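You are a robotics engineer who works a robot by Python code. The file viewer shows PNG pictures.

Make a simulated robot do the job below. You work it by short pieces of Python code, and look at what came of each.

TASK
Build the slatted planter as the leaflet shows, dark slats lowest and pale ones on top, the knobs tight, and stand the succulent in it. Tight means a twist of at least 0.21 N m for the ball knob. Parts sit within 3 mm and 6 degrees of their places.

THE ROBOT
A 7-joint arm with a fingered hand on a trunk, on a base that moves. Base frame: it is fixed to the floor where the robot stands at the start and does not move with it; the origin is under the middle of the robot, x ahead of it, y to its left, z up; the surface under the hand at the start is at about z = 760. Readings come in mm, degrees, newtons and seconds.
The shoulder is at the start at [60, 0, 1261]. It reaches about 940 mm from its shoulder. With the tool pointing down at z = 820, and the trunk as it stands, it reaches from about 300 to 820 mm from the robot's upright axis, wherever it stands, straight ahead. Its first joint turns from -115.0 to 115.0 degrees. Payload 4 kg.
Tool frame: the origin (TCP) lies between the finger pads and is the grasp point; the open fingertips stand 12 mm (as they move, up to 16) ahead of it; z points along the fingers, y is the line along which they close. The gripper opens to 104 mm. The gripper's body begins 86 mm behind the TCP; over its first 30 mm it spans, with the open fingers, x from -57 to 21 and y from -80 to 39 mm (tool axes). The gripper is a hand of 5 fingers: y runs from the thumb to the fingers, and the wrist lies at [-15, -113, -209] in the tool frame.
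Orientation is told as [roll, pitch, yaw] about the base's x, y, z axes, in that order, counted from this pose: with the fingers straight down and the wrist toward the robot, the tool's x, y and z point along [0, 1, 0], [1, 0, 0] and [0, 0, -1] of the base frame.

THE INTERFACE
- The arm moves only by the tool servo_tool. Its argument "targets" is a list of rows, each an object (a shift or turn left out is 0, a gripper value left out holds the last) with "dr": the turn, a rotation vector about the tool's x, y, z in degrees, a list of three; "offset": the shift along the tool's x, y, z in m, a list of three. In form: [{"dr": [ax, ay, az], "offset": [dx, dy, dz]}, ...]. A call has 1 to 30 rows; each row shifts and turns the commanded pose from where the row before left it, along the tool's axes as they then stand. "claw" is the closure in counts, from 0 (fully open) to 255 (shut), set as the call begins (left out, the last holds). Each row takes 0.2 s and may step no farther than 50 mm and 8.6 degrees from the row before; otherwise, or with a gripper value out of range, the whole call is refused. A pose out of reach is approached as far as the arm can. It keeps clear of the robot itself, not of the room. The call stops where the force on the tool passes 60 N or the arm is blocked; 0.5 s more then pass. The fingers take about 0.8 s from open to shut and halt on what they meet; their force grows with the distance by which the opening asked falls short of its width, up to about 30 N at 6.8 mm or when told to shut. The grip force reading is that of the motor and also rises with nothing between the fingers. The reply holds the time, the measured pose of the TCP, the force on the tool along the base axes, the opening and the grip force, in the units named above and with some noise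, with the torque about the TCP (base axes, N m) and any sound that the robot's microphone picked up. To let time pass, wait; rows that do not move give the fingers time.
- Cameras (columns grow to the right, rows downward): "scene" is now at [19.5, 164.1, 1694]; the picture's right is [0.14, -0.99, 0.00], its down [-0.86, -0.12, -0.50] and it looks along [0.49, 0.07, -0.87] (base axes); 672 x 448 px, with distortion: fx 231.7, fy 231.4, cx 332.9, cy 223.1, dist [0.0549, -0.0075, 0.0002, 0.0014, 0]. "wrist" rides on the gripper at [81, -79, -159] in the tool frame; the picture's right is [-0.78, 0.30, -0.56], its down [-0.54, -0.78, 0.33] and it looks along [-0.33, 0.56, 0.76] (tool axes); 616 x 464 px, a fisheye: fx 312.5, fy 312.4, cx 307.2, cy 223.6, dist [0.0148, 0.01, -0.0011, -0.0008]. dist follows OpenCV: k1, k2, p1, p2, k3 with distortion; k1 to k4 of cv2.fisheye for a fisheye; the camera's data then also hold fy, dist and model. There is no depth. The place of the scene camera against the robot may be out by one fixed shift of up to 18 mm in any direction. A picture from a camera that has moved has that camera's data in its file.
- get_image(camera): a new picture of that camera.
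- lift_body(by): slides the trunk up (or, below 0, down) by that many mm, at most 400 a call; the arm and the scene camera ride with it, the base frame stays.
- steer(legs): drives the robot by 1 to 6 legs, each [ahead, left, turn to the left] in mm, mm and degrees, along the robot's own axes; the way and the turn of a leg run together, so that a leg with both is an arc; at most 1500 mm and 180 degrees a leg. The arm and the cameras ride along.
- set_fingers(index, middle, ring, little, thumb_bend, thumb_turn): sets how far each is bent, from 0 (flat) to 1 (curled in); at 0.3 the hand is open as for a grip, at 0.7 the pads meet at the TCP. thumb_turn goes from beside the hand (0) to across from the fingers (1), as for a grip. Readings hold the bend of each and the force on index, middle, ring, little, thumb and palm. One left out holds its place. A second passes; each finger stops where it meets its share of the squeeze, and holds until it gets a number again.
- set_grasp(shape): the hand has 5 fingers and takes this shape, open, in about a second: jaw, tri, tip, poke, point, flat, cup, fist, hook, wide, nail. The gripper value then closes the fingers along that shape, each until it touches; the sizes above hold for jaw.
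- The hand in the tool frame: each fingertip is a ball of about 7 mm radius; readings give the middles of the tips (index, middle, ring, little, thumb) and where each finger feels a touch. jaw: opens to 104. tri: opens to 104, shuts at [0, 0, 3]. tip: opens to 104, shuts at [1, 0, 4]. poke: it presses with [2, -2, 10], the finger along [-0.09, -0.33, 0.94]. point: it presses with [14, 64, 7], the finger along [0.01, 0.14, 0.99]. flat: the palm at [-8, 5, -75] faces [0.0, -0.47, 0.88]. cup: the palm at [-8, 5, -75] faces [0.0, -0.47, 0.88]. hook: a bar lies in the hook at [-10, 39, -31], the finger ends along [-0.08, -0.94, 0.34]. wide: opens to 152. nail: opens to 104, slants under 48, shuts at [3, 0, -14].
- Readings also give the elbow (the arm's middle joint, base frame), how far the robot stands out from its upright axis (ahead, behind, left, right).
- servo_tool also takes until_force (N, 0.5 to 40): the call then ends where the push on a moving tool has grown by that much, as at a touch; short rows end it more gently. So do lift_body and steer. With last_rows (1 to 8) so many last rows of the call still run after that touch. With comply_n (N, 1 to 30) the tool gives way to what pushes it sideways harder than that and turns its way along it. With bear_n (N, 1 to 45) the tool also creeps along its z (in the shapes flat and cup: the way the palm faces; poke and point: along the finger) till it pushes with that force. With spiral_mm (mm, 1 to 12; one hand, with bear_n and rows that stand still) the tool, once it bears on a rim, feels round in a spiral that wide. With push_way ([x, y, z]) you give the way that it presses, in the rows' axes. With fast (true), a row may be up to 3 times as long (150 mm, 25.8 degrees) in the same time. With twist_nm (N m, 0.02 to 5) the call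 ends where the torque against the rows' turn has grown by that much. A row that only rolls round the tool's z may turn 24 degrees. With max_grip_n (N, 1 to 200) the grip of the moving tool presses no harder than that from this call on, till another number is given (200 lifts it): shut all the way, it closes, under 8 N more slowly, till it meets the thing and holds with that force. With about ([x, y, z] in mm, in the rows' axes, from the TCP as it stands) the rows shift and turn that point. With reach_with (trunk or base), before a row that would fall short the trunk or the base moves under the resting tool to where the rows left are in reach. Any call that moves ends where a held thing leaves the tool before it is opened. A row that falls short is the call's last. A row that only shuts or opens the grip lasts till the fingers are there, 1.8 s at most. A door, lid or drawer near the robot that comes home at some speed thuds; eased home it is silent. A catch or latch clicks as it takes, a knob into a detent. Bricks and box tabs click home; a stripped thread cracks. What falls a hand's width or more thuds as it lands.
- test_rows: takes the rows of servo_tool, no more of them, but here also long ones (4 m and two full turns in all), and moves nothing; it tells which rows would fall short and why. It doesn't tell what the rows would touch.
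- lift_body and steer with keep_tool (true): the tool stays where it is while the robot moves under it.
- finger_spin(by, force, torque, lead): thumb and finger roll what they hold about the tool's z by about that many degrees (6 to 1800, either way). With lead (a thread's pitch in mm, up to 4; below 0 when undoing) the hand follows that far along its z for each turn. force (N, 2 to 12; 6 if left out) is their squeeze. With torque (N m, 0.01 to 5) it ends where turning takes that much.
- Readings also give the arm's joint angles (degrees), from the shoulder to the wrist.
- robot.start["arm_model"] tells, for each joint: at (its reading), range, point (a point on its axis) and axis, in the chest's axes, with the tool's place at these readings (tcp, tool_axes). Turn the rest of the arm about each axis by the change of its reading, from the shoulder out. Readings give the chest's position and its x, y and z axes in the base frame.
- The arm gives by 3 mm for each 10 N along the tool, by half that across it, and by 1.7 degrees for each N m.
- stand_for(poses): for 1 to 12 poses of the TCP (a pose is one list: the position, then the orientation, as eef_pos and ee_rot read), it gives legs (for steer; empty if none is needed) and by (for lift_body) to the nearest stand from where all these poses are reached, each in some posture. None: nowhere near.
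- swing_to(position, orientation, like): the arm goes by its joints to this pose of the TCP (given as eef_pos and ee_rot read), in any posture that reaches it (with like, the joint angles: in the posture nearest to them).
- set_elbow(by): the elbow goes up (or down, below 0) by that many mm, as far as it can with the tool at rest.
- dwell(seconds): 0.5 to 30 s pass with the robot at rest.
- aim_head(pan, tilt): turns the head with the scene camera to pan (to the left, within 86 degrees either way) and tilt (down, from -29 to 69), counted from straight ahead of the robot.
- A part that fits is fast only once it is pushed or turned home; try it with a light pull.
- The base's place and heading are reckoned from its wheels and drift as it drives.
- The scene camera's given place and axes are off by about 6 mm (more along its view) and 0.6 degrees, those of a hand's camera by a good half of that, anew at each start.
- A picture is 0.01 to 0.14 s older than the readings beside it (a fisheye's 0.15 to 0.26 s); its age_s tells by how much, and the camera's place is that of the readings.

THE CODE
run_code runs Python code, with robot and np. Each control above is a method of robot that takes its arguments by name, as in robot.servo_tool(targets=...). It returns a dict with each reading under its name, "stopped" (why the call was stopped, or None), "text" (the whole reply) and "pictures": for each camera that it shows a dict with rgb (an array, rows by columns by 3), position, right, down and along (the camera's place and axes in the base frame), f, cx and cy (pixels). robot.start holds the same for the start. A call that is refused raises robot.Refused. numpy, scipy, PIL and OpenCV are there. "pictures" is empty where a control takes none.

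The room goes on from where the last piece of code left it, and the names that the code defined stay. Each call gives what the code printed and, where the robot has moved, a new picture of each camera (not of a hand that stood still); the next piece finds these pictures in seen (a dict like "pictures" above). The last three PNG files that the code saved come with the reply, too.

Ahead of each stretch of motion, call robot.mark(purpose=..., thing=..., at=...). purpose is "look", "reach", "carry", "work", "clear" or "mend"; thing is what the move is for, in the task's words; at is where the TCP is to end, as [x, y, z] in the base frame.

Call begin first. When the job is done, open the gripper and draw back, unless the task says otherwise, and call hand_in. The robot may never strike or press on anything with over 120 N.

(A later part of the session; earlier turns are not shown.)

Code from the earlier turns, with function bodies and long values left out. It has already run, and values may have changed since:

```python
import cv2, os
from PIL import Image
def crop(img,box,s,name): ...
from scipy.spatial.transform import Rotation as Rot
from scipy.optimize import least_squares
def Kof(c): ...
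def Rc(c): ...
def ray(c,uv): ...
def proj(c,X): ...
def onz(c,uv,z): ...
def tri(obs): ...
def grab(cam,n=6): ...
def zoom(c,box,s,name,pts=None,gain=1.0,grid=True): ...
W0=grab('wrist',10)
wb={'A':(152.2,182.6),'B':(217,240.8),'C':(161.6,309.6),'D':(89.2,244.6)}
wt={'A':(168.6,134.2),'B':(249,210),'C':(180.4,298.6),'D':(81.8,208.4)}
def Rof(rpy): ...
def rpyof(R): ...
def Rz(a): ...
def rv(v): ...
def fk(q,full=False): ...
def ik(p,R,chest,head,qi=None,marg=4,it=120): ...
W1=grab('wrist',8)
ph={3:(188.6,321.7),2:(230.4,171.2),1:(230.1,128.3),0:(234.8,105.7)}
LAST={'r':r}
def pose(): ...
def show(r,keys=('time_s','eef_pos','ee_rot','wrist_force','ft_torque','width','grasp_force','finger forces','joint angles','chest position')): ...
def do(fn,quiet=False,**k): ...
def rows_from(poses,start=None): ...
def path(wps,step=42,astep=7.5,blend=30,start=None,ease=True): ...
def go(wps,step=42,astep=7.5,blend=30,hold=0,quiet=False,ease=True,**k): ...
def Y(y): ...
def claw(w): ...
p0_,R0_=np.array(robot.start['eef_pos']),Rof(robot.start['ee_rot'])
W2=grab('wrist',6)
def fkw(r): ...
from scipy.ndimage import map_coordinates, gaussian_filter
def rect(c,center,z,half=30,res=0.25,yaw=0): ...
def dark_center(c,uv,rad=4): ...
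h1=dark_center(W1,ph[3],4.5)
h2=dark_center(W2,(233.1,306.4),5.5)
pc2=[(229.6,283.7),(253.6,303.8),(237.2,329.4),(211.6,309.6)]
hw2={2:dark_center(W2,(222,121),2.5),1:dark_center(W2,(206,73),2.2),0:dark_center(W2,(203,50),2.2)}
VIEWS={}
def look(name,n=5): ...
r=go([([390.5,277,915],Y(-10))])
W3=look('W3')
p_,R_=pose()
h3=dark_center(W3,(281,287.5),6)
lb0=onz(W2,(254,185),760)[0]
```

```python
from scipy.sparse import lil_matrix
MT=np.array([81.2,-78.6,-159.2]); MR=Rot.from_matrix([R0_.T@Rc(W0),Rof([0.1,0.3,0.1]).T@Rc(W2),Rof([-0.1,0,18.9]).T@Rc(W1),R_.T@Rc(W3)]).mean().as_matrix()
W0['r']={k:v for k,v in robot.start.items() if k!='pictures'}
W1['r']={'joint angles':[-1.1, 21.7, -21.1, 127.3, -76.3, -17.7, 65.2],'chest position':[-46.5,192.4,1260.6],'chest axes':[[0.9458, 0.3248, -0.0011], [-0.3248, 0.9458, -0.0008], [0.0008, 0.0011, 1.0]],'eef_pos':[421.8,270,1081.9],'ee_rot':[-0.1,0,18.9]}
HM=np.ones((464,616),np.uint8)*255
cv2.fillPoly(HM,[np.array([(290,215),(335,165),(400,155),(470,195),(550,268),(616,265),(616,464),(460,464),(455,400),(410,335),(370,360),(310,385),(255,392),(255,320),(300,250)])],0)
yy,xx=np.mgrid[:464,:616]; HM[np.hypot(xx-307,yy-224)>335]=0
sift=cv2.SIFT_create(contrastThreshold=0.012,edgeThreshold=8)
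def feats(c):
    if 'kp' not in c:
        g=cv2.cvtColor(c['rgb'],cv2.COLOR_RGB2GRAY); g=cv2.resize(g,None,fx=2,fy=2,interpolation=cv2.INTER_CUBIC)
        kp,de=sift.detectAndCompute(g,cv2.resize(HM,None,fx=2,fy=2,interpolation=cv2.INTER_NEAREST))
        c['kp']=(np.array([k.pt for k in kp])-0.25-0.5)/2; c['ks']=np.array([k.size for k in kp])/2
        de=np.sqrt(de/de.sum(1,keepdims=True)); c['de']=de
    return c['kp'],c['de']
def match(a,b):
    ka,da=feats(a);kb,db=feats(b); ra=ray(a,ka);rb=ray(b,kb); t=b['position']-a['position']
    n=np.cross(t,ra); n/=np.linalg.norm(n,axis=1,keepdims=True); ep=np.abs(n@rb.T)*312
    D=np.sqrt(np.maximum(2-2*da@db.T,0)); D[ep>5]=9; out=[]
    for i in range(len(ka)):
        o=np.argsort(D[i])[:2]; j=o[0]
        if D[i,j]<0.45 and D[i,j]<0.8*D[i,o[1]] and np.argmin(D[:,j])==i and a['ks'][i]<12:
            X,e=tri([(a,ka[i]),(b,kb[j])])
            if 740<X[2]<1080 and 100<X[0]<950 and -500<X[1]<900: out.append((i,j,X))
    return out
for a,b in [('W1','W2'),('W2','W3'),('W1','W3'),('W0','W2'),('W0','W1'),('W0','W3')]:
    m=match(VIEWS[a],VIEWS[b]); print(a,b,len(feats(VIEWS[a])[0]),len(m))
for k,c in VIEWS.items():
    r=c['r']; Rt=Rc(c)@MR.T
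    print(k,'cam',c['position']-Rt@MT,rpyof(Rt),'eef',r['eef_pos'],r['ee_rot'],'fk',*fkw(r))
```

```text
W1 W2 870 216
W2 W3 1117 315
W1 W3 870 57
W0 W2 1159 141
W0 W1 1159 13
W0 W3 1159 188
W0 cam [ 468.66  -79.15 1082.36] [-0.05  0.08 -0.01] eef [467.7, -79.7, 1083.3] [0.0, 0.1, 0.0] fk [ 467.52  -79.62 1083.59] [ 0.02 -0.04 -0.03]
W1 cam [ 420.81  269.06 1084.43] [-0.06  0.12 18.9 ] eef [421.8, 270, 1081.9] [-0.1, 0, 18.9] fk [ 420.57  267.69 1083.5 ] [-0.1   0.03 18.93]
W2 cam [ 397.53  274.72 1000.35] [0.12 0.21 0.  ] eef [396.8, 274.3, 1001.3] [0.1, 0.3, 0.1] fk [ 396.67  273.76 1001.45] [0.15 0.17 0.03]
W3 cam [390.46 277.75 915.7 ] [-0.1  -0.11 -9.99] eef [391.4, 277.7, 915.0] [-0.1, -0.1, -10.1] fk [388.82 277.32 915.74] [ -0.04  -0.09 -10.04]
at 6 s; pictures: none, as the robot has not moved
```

```python
MATCH={}
MAN=[]   # manual tracks: {view:uv}
TIPS=[(np.array([9.0,39.7,4.1]),(308.3,223.3)),(np.array([-9.0,38.8,3.7]),(328.2,237.2)),(np.array([0.2,-39.6,3.4]),(280.6,336.6))]
for c in VIEWS.values():
    c['pos0']=np.array(c['position']); c['R0']=Rc(c)
def prior(c):
    r=c['r']; Rt=c['R0']@MR.T; pc=c['pos0']-Rt@MT; pf,ef=fkw(r)
    return (pc+np.array(r['eef_pos'])+pf)/3, Rot.from_matrix([Rt,Rt,Rof(r['ee_rot']),Rof(ef)]).mean().as_matrix()
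def fproj(Yc,c):
    r=np.hypot(Yc[:,0],Yc[:,1])+1e-12; th=np.arctan2(r,Yc[:,2]); k=c['dist']
    td=th*(1+k[0]*th**2+k[1]*th**4+k[2]*th**6+k[3]*th**8)
    return np.c_[c['f']*td*Yc[:,0]/r+c['cx'],c['fy']*td*Yc[:,1]/r+c['cy']]
CAL={'t':MT.copy(),'R':MR.copy()}
def setcam(c,p,R):
    c['tp'],c['tR']=p,R; c['position']=p+R@CAL['t']; M=R@CAL['R']; c['right'],c['down'],c['along']=M.T
def skew(v):
    S=np.zeros(v.shape[:-1]+(3,3)); S[...,0,1]=-v[...,2];S[...,0,2]=v[...,1];S[...,1,0]=v[...,2];S[...,1,2]=-v[...,0];S[...,2,0]=-v[...,1];S[...,2,1]=v[...,0]; return S
def BA(names,pairs=None,verbose=True,loose=('W0',),iters=10):
    import scipy.sparse as sp, scipy.sparse.linalg as spl
    for i,a in enumerate(names):
        for b in names[i+1:]:
            if (a,b) not in MATCH and (pairs is None or pairs(a,b)) and np.linalg.norm(VIEWS[a]['position']-VIEWS[b]['position'])>25: MATCH[a,b]=match(VIEWS[a],VIEWS[b])
    par={}
    def f(x):
        while par.setdefault(x,x)!=x: x=par[x]
        return x
    key=lambda n,i:(n,)+tuple(np.round(VIEWS[n]['kp'][i],2))
    for (a,b),m in MATCH.items():
        if a in names and b in names:
            for i,j,X in m: par[f(key(a,i))]=f(key(b,j))
    tr={}
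    for x in list(par): tr.setdefault(f(x),[]).append(x)
    tracks=[{x[0]:np.array(x[1:]) for x in t} for t in tr.values() if len({x[0] for x in t})==len(t)]
    nm=len(tracks); tracks+=[{k:np.array(v) for k,v in t.items() if k in names} for t in MAN if sum(k in names for k in t)>1]
    X=np.array([tri([(VIEWS[k],v) for k,v in t.items()])[0] for t in tracks])
    oi=np.array([names.index(k) for t in tracks for k in t]); oj=np.array([j for j,t in enumerate(tracks) for k in t]); uv=np.array([v for t in tracks for v in t.values()])
    sig=np.where(oj<nm,0.35,0.2)
    pri=[prior(VIEWS[n]) for n in names]; P=np.array([VIEWS[n].get('tp',q[0]) for n,q in zip(names,pri)]); Rr=np.array([VIEWS[n].get('tR',q[1]) for n,q in zip(names,pri)])
    t,Rm=CAL['t'].copy(),CAL['R'].copy(); nv=len(names); N=6+6*nv+3*len(X); c=W1
    def jac(Yc):
        b=fproj(Yc,c); return b,np.stack([(fproj(Yc+np.eye(3)[k]*1e-3,c)-b)/1e-3 for k in range(3)],2)
    for it in range(iters):
        T=np.einsum('nji,nj->ni',Rr[oi],X[oj]-P[oi]); Yc=(T-t)@Rm; b,Jp=jac(Yc); e=uv-b; en=np.linalg.norm(e,axis=1)
        w=1/sig/np.sqrt(1+(en/(0.6 if it>2 else 3))**2)
        if it>4: w[en>1.5]*=0.1
        JT=Jp@Rm.T; JX=np.einsum('nab,ncb->nac',JT,Rr[oi])
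        blocks=[(-JT,np.zeros(len(oi),int)),(Jp@skew(Yc),np.full(len(oi),3)),(-JX,6+6*oi),(JT@skew(T),9+6*oi),(JX,6+6*nv+3*oj)]
        I=[];Jc=[];Vv=[]
        for B,c0 in blocks:
            I.append(np.broadcast_to((2*np.arange(len(oi))[:,None]+np.arange(2))[:,:,None],B.shape).ravel()); Jc.append(np.broadcast_to((c0[:,None]+np.arange(3))[:,None,:],B.shape).ravel()); Vv.append((B*w[:,None,None]).ravel())
        A=sp.csr_matrix((np.concatenate(Vv),(np.concatenate(I),np.concatenate(Jc))),shape=(2*len(oi),N)); H=(A.T@A).tolil(); g=A.T@(e*w[:,None]).ravel()
        d=np.full(N,1e-5); 
        d[0:3]=1/3.**2; g[0:3]+=(MT-t)*d[0]; d[3:6]=1/np.radians(0.4)**2; g[3:6]+=Rot.from_matrix(Rm.T@MR).as_rotvec()*d[3]
        for i,n in enumerate(names):
            sp_=np.array([8,8,1.]) if n in loose else np.array([.8,.8,.8]); sr=np.radians([.08,.08,.8 if n in loose else .08])
            d[6+6*i:9+6*i]=1/sp_**2; g[6+6*i:9+6*i]+=(pri[i][0]-P[i])/sp_**2
            d[9+6*i:12+6*i]=1/sr**2; g[9+6*i:12+6*i]+=Rot.from_matrix(Rr[i].T@pri[i][1]).as_rotvec()/sr**2
        Tt=np.array([x[0] for x in TIPS]); Yt=(Tt-t)@Rm; bt,Jt=jac(Yt); et=np.array([x[1] for x in TIPS])-bt
        At=np.concatenate([-Jt@Rm.T,Jt@skew(Yt)],2).reshape(-1,6)/0.6
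        H=H.tocsc()+sp.diags(d)+sp.csc_matrix((( At.T@At).ravel(),(np.repeat(np.arange(6),6),np.tile(np.arange(6),6))),shape=(N,N)); g[:6]+=At.T@(et.ravel()/0.6)
        dx=spl.spsolve(H.tocsc(),g,permc_spec='MMD_AT_PLUS_A')
        t+=dx[:3]; Rm=Rm@Rot.from_rotvec(dx[3:6]).as_matrix(); dv=dx[6:6+6*nv].reshape(-1,6); P=P+dv[:,:3]; Rr=Rr@Rot.from_rotvec(dv[:,3:]).as_matrix(); X=X+dx[6+6*nv:].reshape(-1,3)
    CAL['t'],CAL['R']=t,Rm
    for i,n in enumerate(names): setcam(VIEWS[n],P[i],Rr[i])
    if verbose:
        print('tracks',len(X),'median err',np.median(en).round(2),'mount',t-MT,np.degrees(Rot.from_matrix(MR.T@Rm).as_rotvec()),'tips',et.ravel())
        for i,n in enumerate(names): print('  ',n,(oi==i).sum(),P[i],rpyof(Rr[i]),'d',P[i]-pri[i][0],rpyof(Rr[i])-rpyof(pri[i][1]),'eef',P[i]-VIEWS[n]['r']['eef_pos'],'cam',P[i]-(VIEWS[n]['pos0']-VIEWS[n]['R0']@MR.T@MT),'fk',P[i]-fkw(VIEWS[n]['r'])[0])
    return tracks,X
MAN.append({'W1':h1,'W2':h2,'W3':h3})
tracks,X=BA(['W0','W1','W2','W3'])
print(tri([(W1,h1),(W2,h2),(W3,h3)]))
pc3=[(271.3,259.2),(303.3,278.3),(290.8,315.3),(255,295.8)]
zt=tri([(W1,h1),(W2,h2),(W3,h3)])[0][2]
c=onz(W3,pc3,zt); d=np.roll(c,-1,0)-c; print(np.linalg.norm(d,axis=1),(np.degrees(np.arctan2(d[:,1],d[:,0]))+45)%90-45)
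for k,uv in {'B':(428.8,365.4),'C':(387.8,429.2),'D':(342,364)}.items(): print(k,'top',tri([(W0,wt[k]),(W1,uv)]))
for k,uv in {'B':(373.8,366.8),'C':(331.8,418.4)}.items(): print(k,'base',tri([(W0,wb[k]),(W1,uv)]))
print('A',tri([(W0,wb['A']),(W2,(364,246.7))]),tri([(W0,wt['A']),(W3,(451,165.7))]))
print('leaf',tri([(W1,(251,232)),(W2,(253.5,185)),(W3,(256,145.5))]))
```

```text
tracks 540 median err 0.13 mount [-0.15 -1.8  -0.46] [-0.04 -0.1   0.06] tips [-0.12  0.21  0.09 -0.29 -0.02  0.08]
   W0 211 [ 468.45  -82.62 1083.07] [-0.    0.04 -0.16] d [ 0.49 -3.13 -0.02] [ 0.02 -0.01 -0.15] eef [ 0.75 -2.92 -0.23] cam [-0.21 -3.47  0.71] fk [ 0.94 -3.   -0.52]
   W1 213 [ 421.04  268.03 1083.1 ] [-0.06  0.1  18.83] d [-0.02 -0.89 -0.18] [ 0.02  0.03 -0.07] eef [-0.76 -1.97  1.2 ] cam [ 0.23 -1.04 -1.32] fk [ 0.46  0.34 -0.4 ]
   W2 447 [ 396.69  275.52 1000.9 ] [0.08 0.22 0.03] d [-0.31  1.26 -0.13] [-0.04 -0.    0.  ] eef [-0.11  1.22 -0.4 ] cam [-0.84  0.8   0.55] fk [ 0.02  1.76 -0.55]
   W3 368 [390.55 277.25 915.79] [-0.08 -0.11 -9.95] d [ 0.33 -0.34  0.32] [ 0.01 -0.01  0.08] eef [-0.85 -0.45  0.79] cam [ 0.09 -0.51  0.1 ] fk [ 1.73 -0.07  0.06]
(array([390.5 , 276.34, 883.44]), [[-0.1, 0.1], [0.0, -0.1], [-0.0, -0.1]])
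[29.27 30.55 30.35 30.22] [ -9.55  -9.12 -10.19 -11.16]
B top (array([593.17, -64.25, 914.91]), [[0.1, -0.1], [-0.1, 0.1]])
C top (array([456.19, -41.19, 911.57]), [[0.0, -0.0], [-0.0, 0.0]])
D top (array([480.31,  98.26, 915.69]), [[0.1, -0.3], [-0.1, 0.2]])
B base (array([595.29, -66.76, 777.36]), [[-0.1, 0.3], [0.1, -0.2]])
C base (array([454.65, -39.84, 778.97]), [[-0.1, 0.2], [0.1, -0.2]])
A (array([618.35,  73.33, 781.95]), [[0.1, -0.4], [-0.1, 0.4]]) (array([620.01,  73.57, 911.37]), [[-0.3, 1.3], [0.2, -1.2]])
leaf (array([605.05, 295.41, 762.61]), [[0.6, 0.3], [-1.2, 0.4], [0.5, -0.8]])
at 6 s; pictures: none, as the robot has not moved
```

```python
EST={'p':W3['tp'].copy(),'R':W3['tR'].copy()}
def pose(): return EST['p'].copy(),EST['R'].copy()
def readpose(r):
    pf,ef=fkw(r); return (np.array(r['eef_pos'])+pf)/2,Rot.from_matrix([Rof(r['ee_rot']),Rof(ef)]).mean().as_matrix()
def do(fn,quiet=False,aim=None,**k):
    r=fn(**k); LAST['r']=r; p,R=readpose(r)
    if aim is not None and r['stopped'] is None and np.linalg.norm(aim[0]-p)<4: p=(p+aim[0])/2
    if fn.__name__ in ('set_grasp','dwell','set_fingers') and np.linalg.norm(p-EST['p'])<3: p=EST['p']
    EST['p'],EST['R']=p,R
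    if not quiet: show(r)
    return r
def go(wps,step=42,astep=7.5,blend=30,hold=0,quiet=False,ease=True,**k):
    ps=path(wps,step,astep,blend,ease=ease); rows=rows_from(ps)+[{'offset':[0,0,0]}]*hold
    assert len(rows)<=30,len(rows)
    return do(robot.servo_tool,quiet,aim=ps[-1],targets=rows,**k)
def grip(c,n=1,quiet=False,**k):
    return do(robot.servo_tool,quiet,aim=pose(),targets=[{'offset':[0,0,0]}]*n,claw=c,**k)
def look(name,n=5,loc=True,nb=6,verbose=False):
    c=grab('wrist',n); c['r']={k:v for k,v in LAST['r'].items() if k!='pictures'}; VIEWS[name]=c
    c['pos0']=np.array(c['position']); c['R0']=Rc(c); setcam(c,*prior(c))
    if loc: localize(name,nb)
    EST['p'],EST['R']=c['tp'].copy(),c['tR'].copy()
    return c
MAP={}
def setmap(tracks,X):
    MAP.clear()
    for t,x in zip(tracks,X):
        if len(t)<2: continue
        ds=np.array([x-VIEWS[k]['position'] for k in t]); ds/=np.linalg.norm(ds,axis=1,keepdims=True)
        if np.degrees(np.arccos(np.clip((ds@ds.T).min(),-1,1)))<8: continue
        if max(np.linalg.norm(proj(VIEWS[k],x)[0]-v) for k,v in t.items())>0.7: continue
        for k,v in t.items():
            i=np.argmin(np.linalg.norm(VIEWS[k]['kp']-v,axis=1))
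            if np.linalg.norm(VIEWS[k]['kp'][i]-v)<0.02: MAP.setdefault('X',[]).append(x); MAP.setdefault('de',[]).append(VIEWS[k]['de'][i])
    MAP['X']=np.array(MAP['X']); MAP['de']=np.array(MAP['de'])
def localize(name,nb=0):
    c=VIEWS[name]; kp,de=feats(c); uv=proj(c,MAP['X']); D=np.sqrt(np.maximum(2-2*de@MAP['de'].T,0))
    D[np.linalg.norm(kp[:,None]-uv[None],axis=2)>6]=9; j=D.argmin(1); ok=D.min(1)<0.4
    Xm=MAP['X'][j[ok]]; u=kp[ok]; p0,Rp=prior(c)
    def res(x):
        R=Rp@rv(x[3:]); Yc=((Xm-p0-x[:3])@R-CAL['t'])@CAL['R']; return (fproj(Yc,c)-u)
    x=np.zeros(6)
    if ok.sum()>=8:
        for sc in (3,1,0.5,0.5):
            w=1/np.sqrt(1+(np.linalg.norm(res(x),axis=1)/sc)**4)
            x=least_squares(lambda x:np.r_[(res(x)*w[:,None]).ravel()/0.8,x[:3]/0.8,x[3:]/0.07],x).x
    setcam(c,p0+x[:3],Rp@rv(x[3:])); en=np.linalg.norm(res(x),axis=1) if ok.sum() else np.array([9])
    print(name,'n',ok.sum(),'inl',(en<0.7).sum(),'tcp',c['tp'],rpyof(c['tR']),'corr',x)
setmap(tracks,X); print(len(MAP['X']))
robot.mark(purpose="reach",thing="post",at=[390.5,276.3,868])
r=go([([390.5,276.3,868],Y(-10))],step=25)
W4=look('W4')
h4=dark_center(W4,proj(W4,[390.5,276.3,883.4])[0],7); print(h4,tri([(W2,h2),(W3,h3),(W4,h4)]))
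zoom(W4,(215,170,395,370),5,'a.png',gain=1.4,pts=[h4])
```

```text
781
stopped: None | time_s 7.4 | eef_pos [390.0, 276.7, 866.8] | ee_rot [-0.1, -0.1, -10.1] | wrist_force [-0.5, 0.3, -0.4] | ft_torque [-0.01, -0.01, 0.0] | width 62.9 | grasp_force 0.0 | finger forces [0.0, 0.1, 0.0, 0.0, 0.0, 0.1] | joint angles [-27.2, 69.9, -29.6, 123.7, 0.9, -36.0, 50.5] | chest position [-48.1, 194.1, 1260.7]
   + ["joints allow a turn about the tool's z of: [200.0, -360.0]"]
W4 n 166 inl 153 tcp [389.12 276.43 867.55] [ -0.18  -0.07 -10.08] corr [ 0.44  0.26  0.3   0.02  0.   -0.01]
[319.87 271.02] (array([390.42, 276.21, 883.21]), [[0.0, 0.1], [-0.0, 0.1], [-0.0, -0.3]])
at 7 s; pictures: scene, wrist, a.png
```

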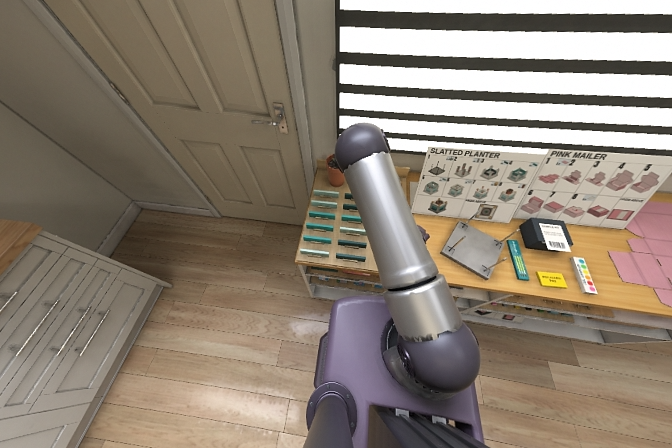

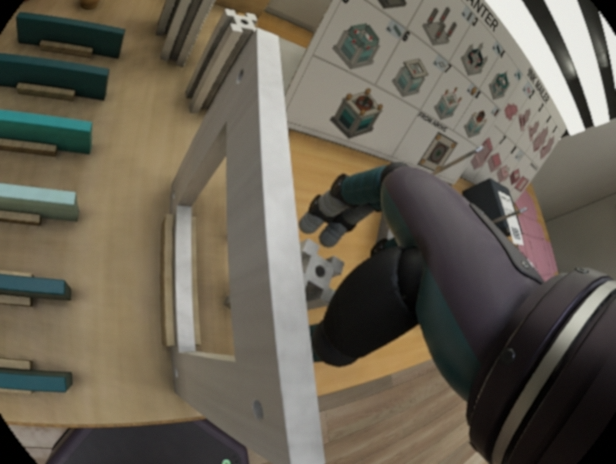

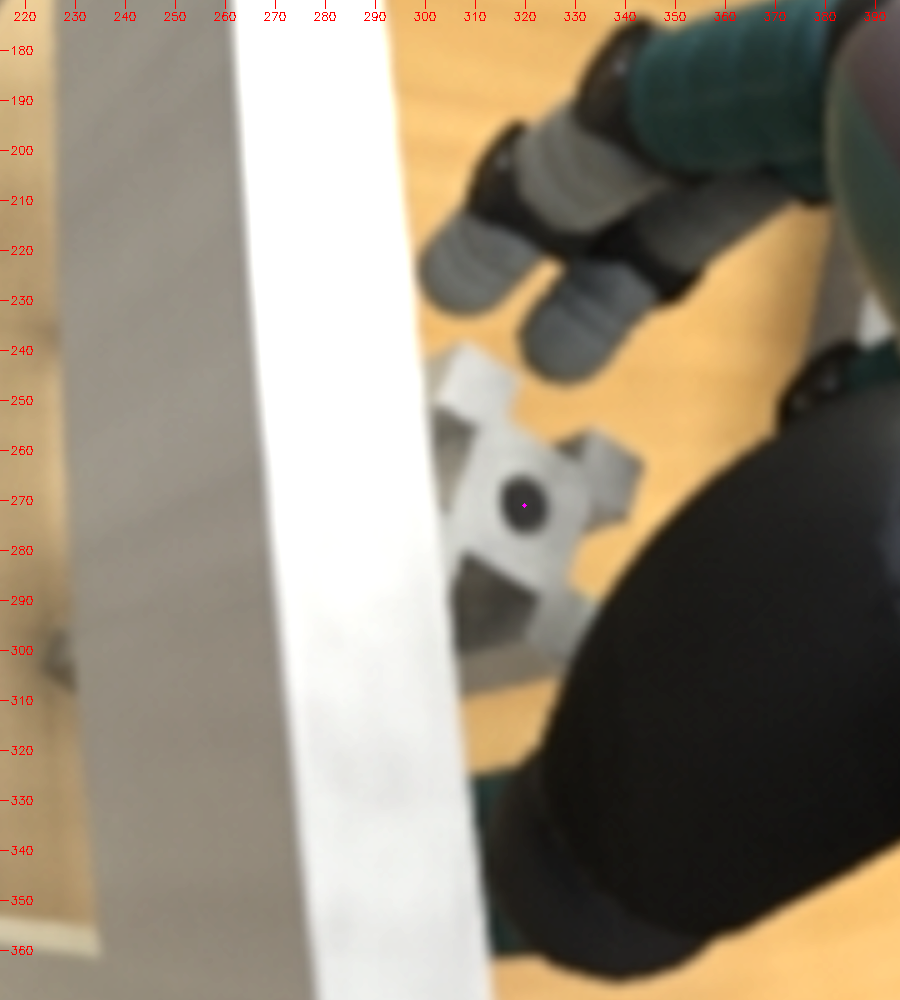

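```python
r=go([([391.6,276.1,868],Y(-10))],claw=claw(40))
r=grip(255,n=1); print(r['fingertips'])
W5=look('W5')
zoom(W5,(215,170,395,370),5,'a.png',gain=1.4)
h5=dark_center(W5,proj(W5,[390.5,276.3,883.4])[0],7); print(h5,onz(W5,h5,883.3))
```

```text
stopped: None | time_s 8.3 | eef_pos [394.0, 276.0, 867.4] | ee_rot [-0.2, -0.1, -10.1] | wrist_force [0.5, 0.0, -0.5] | ft_torque [0.0, 0.0, 0.02] | width 36.3 | grasp_force 0.3 | finger forces [0.2, 0.0, 0.0, 0.0, 0.3, 0.0] | joint angles [-26.9, 69.6, -29.7, 123.3, 0.6, -35.5, 50.4] | chest position [-48.0, 194.1, 1260.6]
   + ["joints allow a turn about the tool's z of: [200.0, -360.0]"]
stopped: None | time_s 9.7 | eef_pos [393.8, 276.1, 867.2] | ee_rot [-0.2, -0.1, -10.1] | wrist_force [-0.1, -0.8, -0.2] | ft_torque [-0.01, -0.02, 0.02] | width 17.9 | grasp_force 30.1 | finger forces [13.9, 12.7, 0.0, 0.1, 29.1, 0.1] | joint angles [-27.0, 69.7, -29.7, 123.3, 0.6, -35.5, 50.4] | chest position [-48.0, 194.1, 1260.6]
   + ['mean force: [-0.05, 0.16, 0.15]', 'touch: [[10.2, 11.6, 4.1], [-8.9, 12.1, 2.5], -, -, [0.2, -12.1, 2.6]]', "joints allow a turn about the tool's z of: [200.0, -360.0]"]
[[9.6, 16.0, 3.7], [-9.2, 15.9, 2.7], [-24.8, -7.2, -60.0], [-36.7, -7.7, -65.3], [0.1, -15.5, 1.0]]
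W5 n 168 inl 154 tcp [391.78 276.49 867.16] [ -0.21  -0.02 -10.04] corr [-0.66  0.04 -0.72  0.03  0.03  0.04]
[319.22 276.87] [[389.08 276.4  883.3 ]]
at 10 s; pictures: scene, wrist, a.png
```

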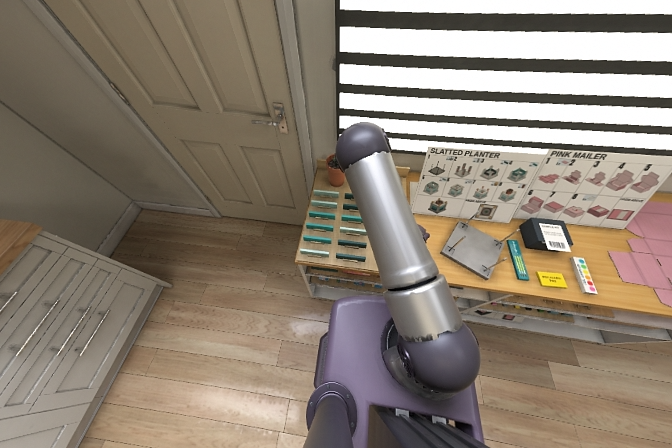

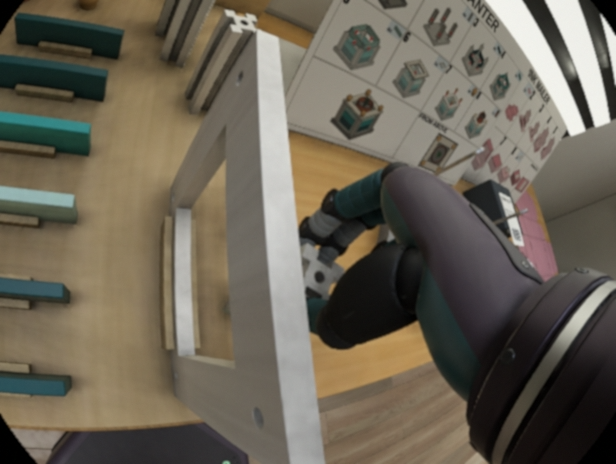

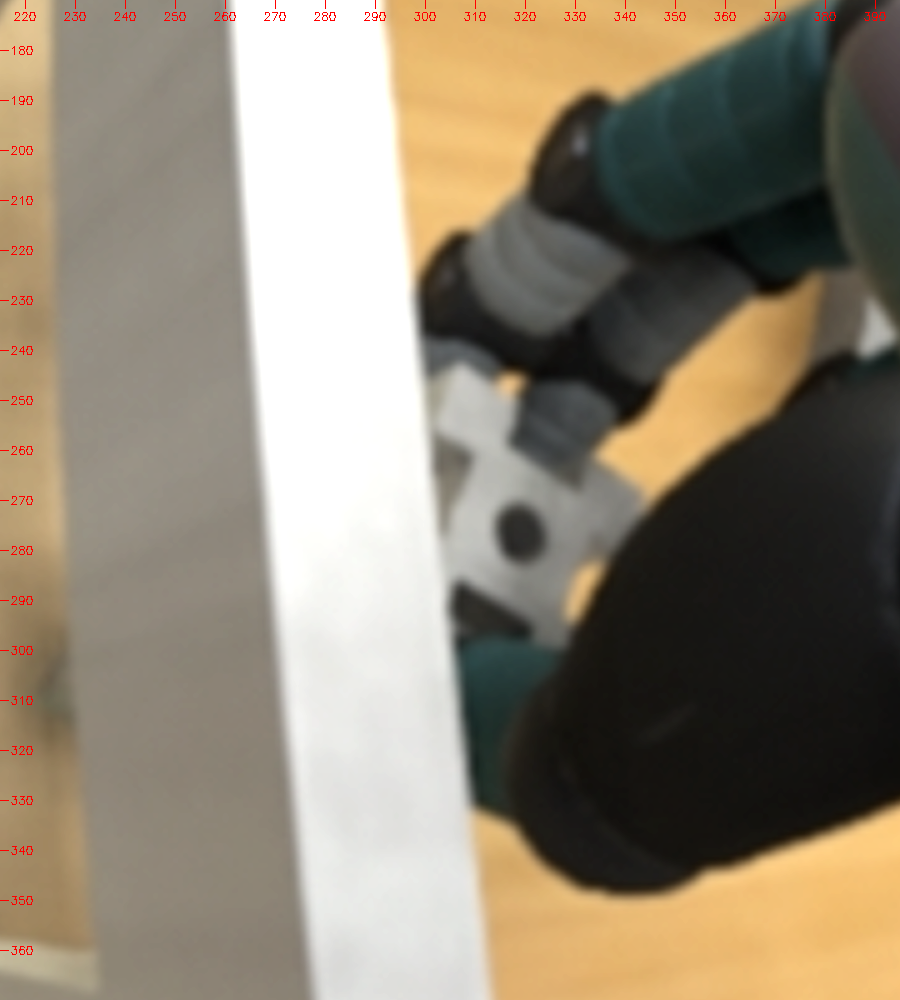

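```python
robot.mark(purpose="carry",thing="post",at=[597,-66,885])
r=go([([392,272,960],Y(-10)),([440,190,1075],Y(-10.2)),([597,-66,1085],Y(-10.4))],blend=50)
print(r['fingertips'])
W6=look('W6',n=8)
zoom(W6,(20,150,340,464),4,'a.png',gain=1.3)
```

```text
stopped: None | time_s 13.5 | eef_pos [597.5, -68.2, 1083.8] | ee_rot [0.4, 0.2, -10.2] | wrist_force [0.1, 0.5, -0.5] | ft_torque [0.01, -0.01, -0.02] | width 16.6 | grasp_force 30.6 | finger forces [15.4, 12.4, 0.0, 0.0, 31.3, 0.0] | joint angles [76.6, 58.3, 48.1, 76.7, -51.7, 27.9, 11.5] | chest position [-46.9, 190.1, 1262.3]
   + ['touch: [[9.6, 12.1, 3.9], [-9.1, 10.7, 2.4], -, -, [0.9, -13.2, 1.8]]', "joints allow a turn about the tool's z of: [130.0, -80.0]"]
[[9.7, 16.0, 3.5], [-9.2, 15.9, 2.7], [-25.8, -4.4, -65.0], [-37.1, -5.0, -69.3], [1.7, -17.2, 3.3]]
W6 n 161 inl 104 tcp [ 597.47  -68.95 1084.5 ] [  0.45   0.23 -10.41] corr [ 0.25 -0.32 -0.01  0.01 -0.01 -0.02]
at 13 s; pictures: scene, wrist, a.png
```

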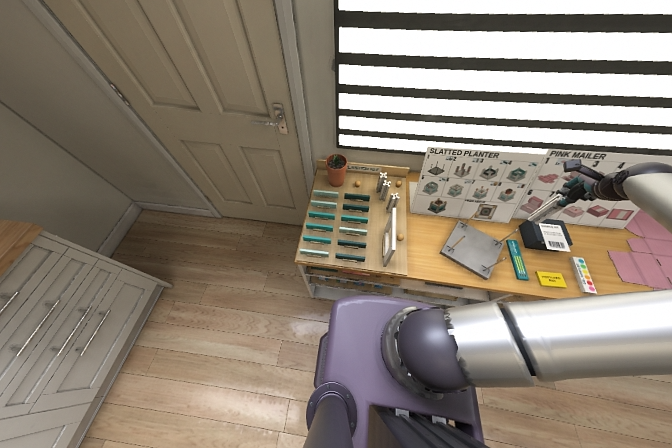

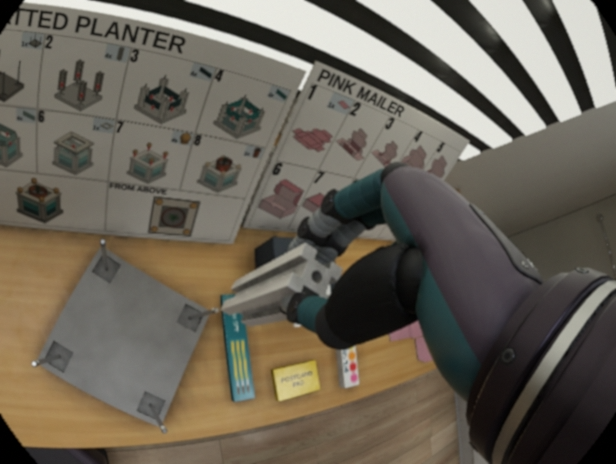

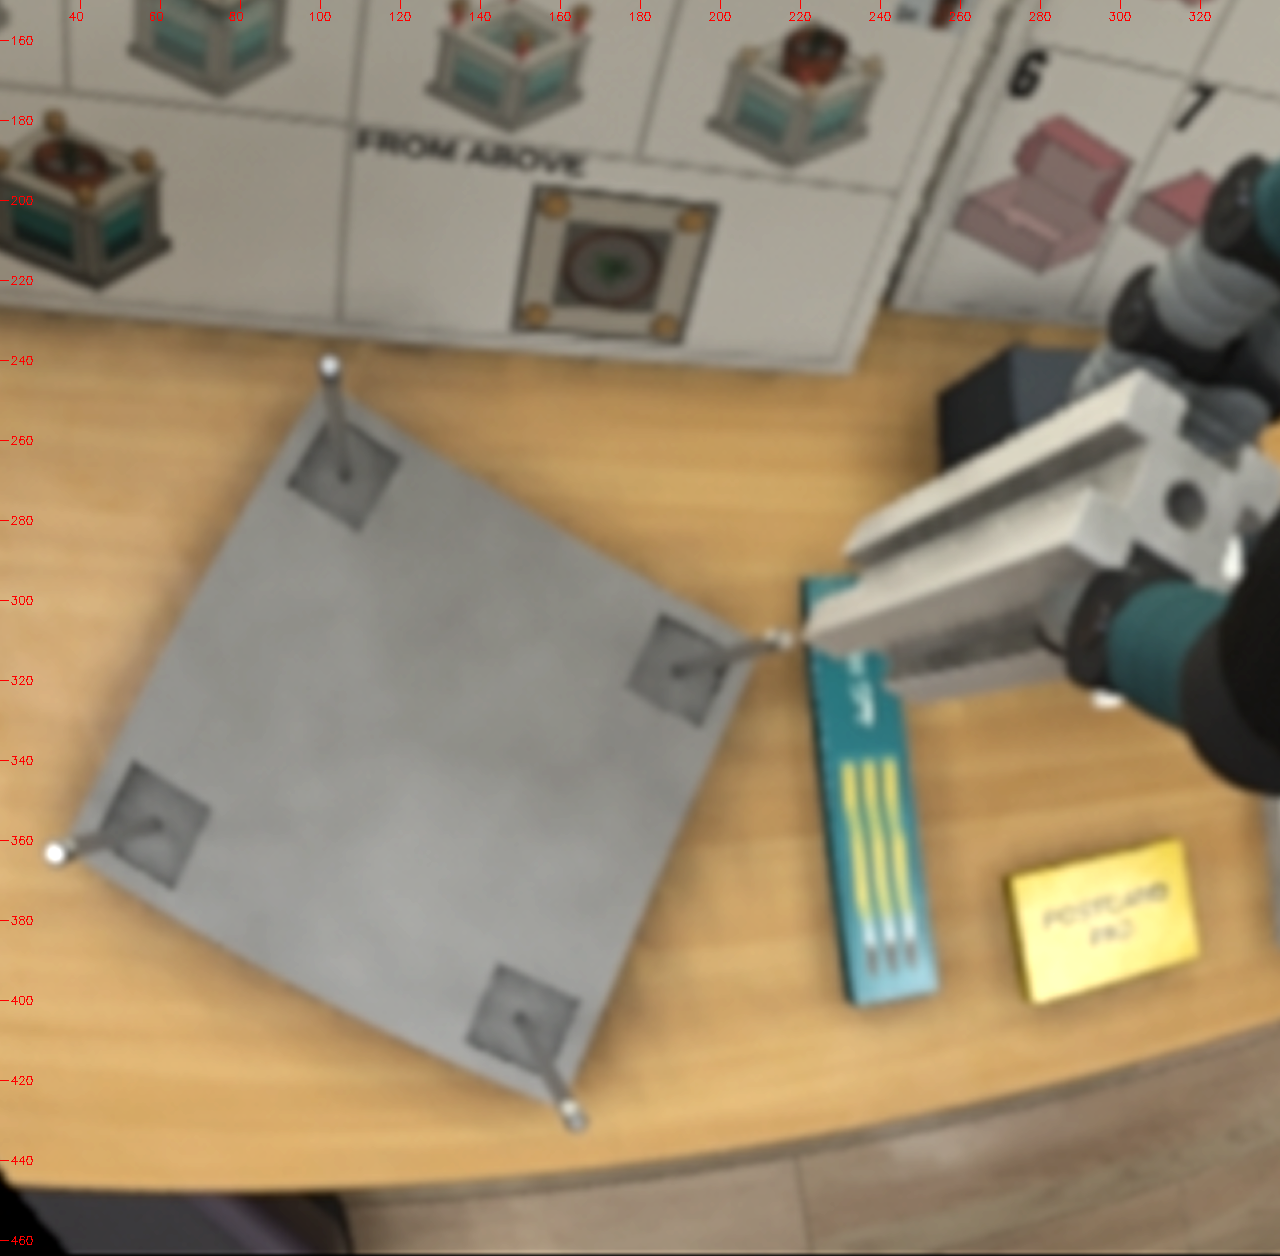

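```python
# mask the held thing out of the features
def refeat(c,poly):
    kp,de=feats(c); m=np.array([cv2.pointPolygonTest(np.array(poly,np.float32),(float(u),float(v)),False)<0 for u,v in kp])
    c['kp'],c['de'],c['ks']=kp[m],de[m],c['ks'][m]
refeat(W6,[(215,300),(230,278),(310,235),(330,330),(235,330)])
tracks,X=BA(['W0','W1','W2','W3','W4','W6']); setmap(tracks,X)
def edgefit(model,x0,views,prior_sig=None,iters=6,rng=(3,2,1.5,1.2,1,1),ds=1.5,minG=2.0,ret=False):
    """model(x,c)-> list of (A,B) 3D segments (or (A,B,sign))"""
    x0=np.array(x0,float); x=x0.copy()
    G=[[gaussian_filter(c['rgb'][...,k].astype(float),0.5) for k in range(3)] for c in views]
    for it in range(iters):
        obs=[]
        for vi,c in enumerate(views):
            segs=model(x,c)
            for si,s in enumerate(segs):
                A,B=np.array(s[0]),np.array(s[1]); L=np.linalg.norm(proj(c,A)-proj(c,B))
                if L<3: continue
                n=max(2,int(L/ds)); m=min(1.5/L,0.3); t=np.linspace(m,1-m,n); Pp=A+t[:,None]*(B-A); u=proj(c,Pp); d=proj(c,Pp+(B-A)*1e-3)-u; d/=np.linalg.norm(d,axis=1,keepdims=True); nn=np.c_[-d[:,1],d[:,0]]
                rr=rng[min(it,len(rng)-1)]; o=np.arange(-rr-.5,rr+.51,.125); pts=u[:,None]+o[None,:,None]*nn[:,None]
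                I=np.stack([map_coordinates(g,[pts[...,1],pts[...,0]],order=3,prefilter=False,mode='nearest') for g in G[vi]],2)
                gr=np.linalg.norm(I[:,8:]-I[:,:-8],axis=2)/1.73; oo=o[4:-4]; k=gr.argmax(1)
                for i in range(n):
                    if 0<k[i]<len(oo)-1 and gr[i,k[i]]>minG and 2<u[i,0]<613 and 2<u[i,1]<461 and ('mask' not in c or c['mask'][int(u[i,1]),int(u[i,0])]):
                        a,b,cc=gr[i,k[i]-1:k[i]+2]; off=oo[k[i]]+.125*0.5*(a-cc)/(a-2*b+cc-1e-9)
                        obs.append((vi,si,t[i],*(u[i]+off*nn[i]),*nn[i],min(1,gr[i,k[i]]/8)))
        O=np.array(obs)
        def res(x):
            out=np.zeros(len(O))
            for vi,c in enumerate(views):
                m=O[:,0]==vi
                if not m.any(): continue
                S=np.array([[s[0],s[1]] for s in model(x,c)]); si=O[m,1].astype(int); Pp=S[si,0]+O[m,2:3]*(S[si,1]-S[si,0])
                out[m]=((proj(c,Pp)-O[m,3:5])*O[m,5:7]).sum(1)
            return out
        e=res(x); w=O[:,7]/np.sqrt(1+(e/(2.0 if it<2 else 0.5))**2)/0.5
        ps=np.array(prior_sig if prior_sig is not None else [1e3]*len(x),float)
        sol=least_squares(lambda x:np.r_[res(x)*w,(x-x0)/ps],x); x=sol.x
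    e=res(x); sd=np.sqrt(np.diag(np.linalg.inv(sol.jac.T@sol.jac)))
    print('fit',x,'sd',sd,'n',len(e),'mad',np.median(np.abs(e)).round(2))
    return (x,O,e) if ret else x
def draw(c,segs,box,s,name,gain=1.3,extra=None):
    o=zoom(c,box,s,None,gain=gain)
    for sg in segs:
        A,B=np.array(sg[0]),np.array(sg[1]); u=(proj(c,A+np.linspace(0,1,12)[:,None]*(B-A))-box[:2])*s
        cv2.polylines(o,[(u*16).astype(np.int32)],False,(255,0,255),1,cv2.LINE_AA,4)
    if extra is not None:
        for u in proj(c,extra): cv2.circle(o,tuple(((u-box[:2])*s).round().astype(int).tolist()),3,(255,0,0),-1)
    if name: Image.fromarray(o).save(name)
    return o
SQ=np.array([[1,1],[1,-1],[-1,-1],[-1,1.]])  # A B C D
def loop(P): return [(P[i],P[(i+1)%len(P)]) for i in range(len(P))]
def plate_model(x,c):
    cx,cy,yaw,z,H,S,h=x[:7]; Rm=Rz(yaw); T=lambda q,z:np.array([cx,cy,0])+np.c_[q,np.full(len(q),z)]@Rm.T
    segs=loop(T(SQ*H,z))
    for s in SQ: segs+=loop(T(s*S+SQ*h,z))
    return segs
print(onz(W6,[(106.5,268.5),(189.5,317.7),(150,404.5),(59.5,356)],778))
xp=edgefit(plate_model,[537.5,15,-10.4,781,93,70.5,16],[W0,W6],rng=(3,2,1.5,1,1,1))
draw(W6,plate_model(xp,W6),(20,230,230,440),6,'a.png')
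draw(W0,plate_model(xp,W0),(50,120,270,340),5,'b.png')
zoom(W6,(205,230,355,340),9,'c.png',gain=1.2)
```

```text
tracks 902 median err 0.15 mount [ 0.12 -1.83 -0.49] [-0.07 -0.05  0.04] tips [-0.12  0.19  0.12 -0.3  -0.07  0.11]
   W0 401 [ 467.7   -81.43 1083.55] [-0.08  0.04 -0.27] d [-0.26 -1.94  0.46] [-0.06 -0.01 -0.26] eef [-0.   -1.73  0.25] cam [-0.96 -2.28  1.19] fk [ 0.18 -1.81 -0.04]
   W1 219 [ 421.    267.85 1082.83] [-0.03  0.1  18.86] d [-0.06 -1.06 -0.45] [ 0.05  0.03 -0.05] eef [-0.8  -2.15  0.93] cam [ 0.2  -1.21 -1.6 ] fk [ 0.43  0.17 -0.68]
   W2 461 [ 396.49  275.48 1000.74] [0.08 0.19 0.02] d [-0.51  1.22 -0.29] [-0.04 -0.03 -0.01] eef [-0.31  1.18 -0.56] cam [-1.03  0.75  0.38] fk [-0.18  1.72 -0.71]
   W3 511 [390.3  277.3  915.66] [-0.07 -0.16 -9.99] d [ 0.08 -0.29  0.18] [ 0.02 -0.06  0.04] eef [-1.1  -0.4   0.66] cam [-0.16 -0.46 -0.04] fk [ 1.48 -0.02 -0.08]
   W4 422 [389.07 276.42 867.69] [ -0.17  -0.07 -10.13] d [0.39 0.25 0.44] [ 0.01  0.02 -0.03] eef [-0.93 -0.28  0.89] cam [0.3  0.28 0.04] fk [1.8  0.77 0.4 ]
   W6 395 [ 597.33  -68.72 1084.33] [  0.47   0.27 -10.38] d [ 0.1  -0.09 -0.17] [0.02 0.05 0.05] eef [-0.17 -0.52  0.53] cam [-0.23 -0.79 -0.54] fk [ 0.71  1.03 -0.52]
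[[618.56  73.29 778.  ]
 [592.97 -65.18 778.  ]
 [454.07 -39.32 778.  ]
 [479.82  97.88 778.  ]]
fit [536.11  17.12 -10.33 784.33  94.21  70.37  16.  ] sd [0.05 0.04 0.02 0.22 0.06 0.05 0.04] n 1079 mad 0.09
at 13 s; pictures: a.png, b.png, c.png
```

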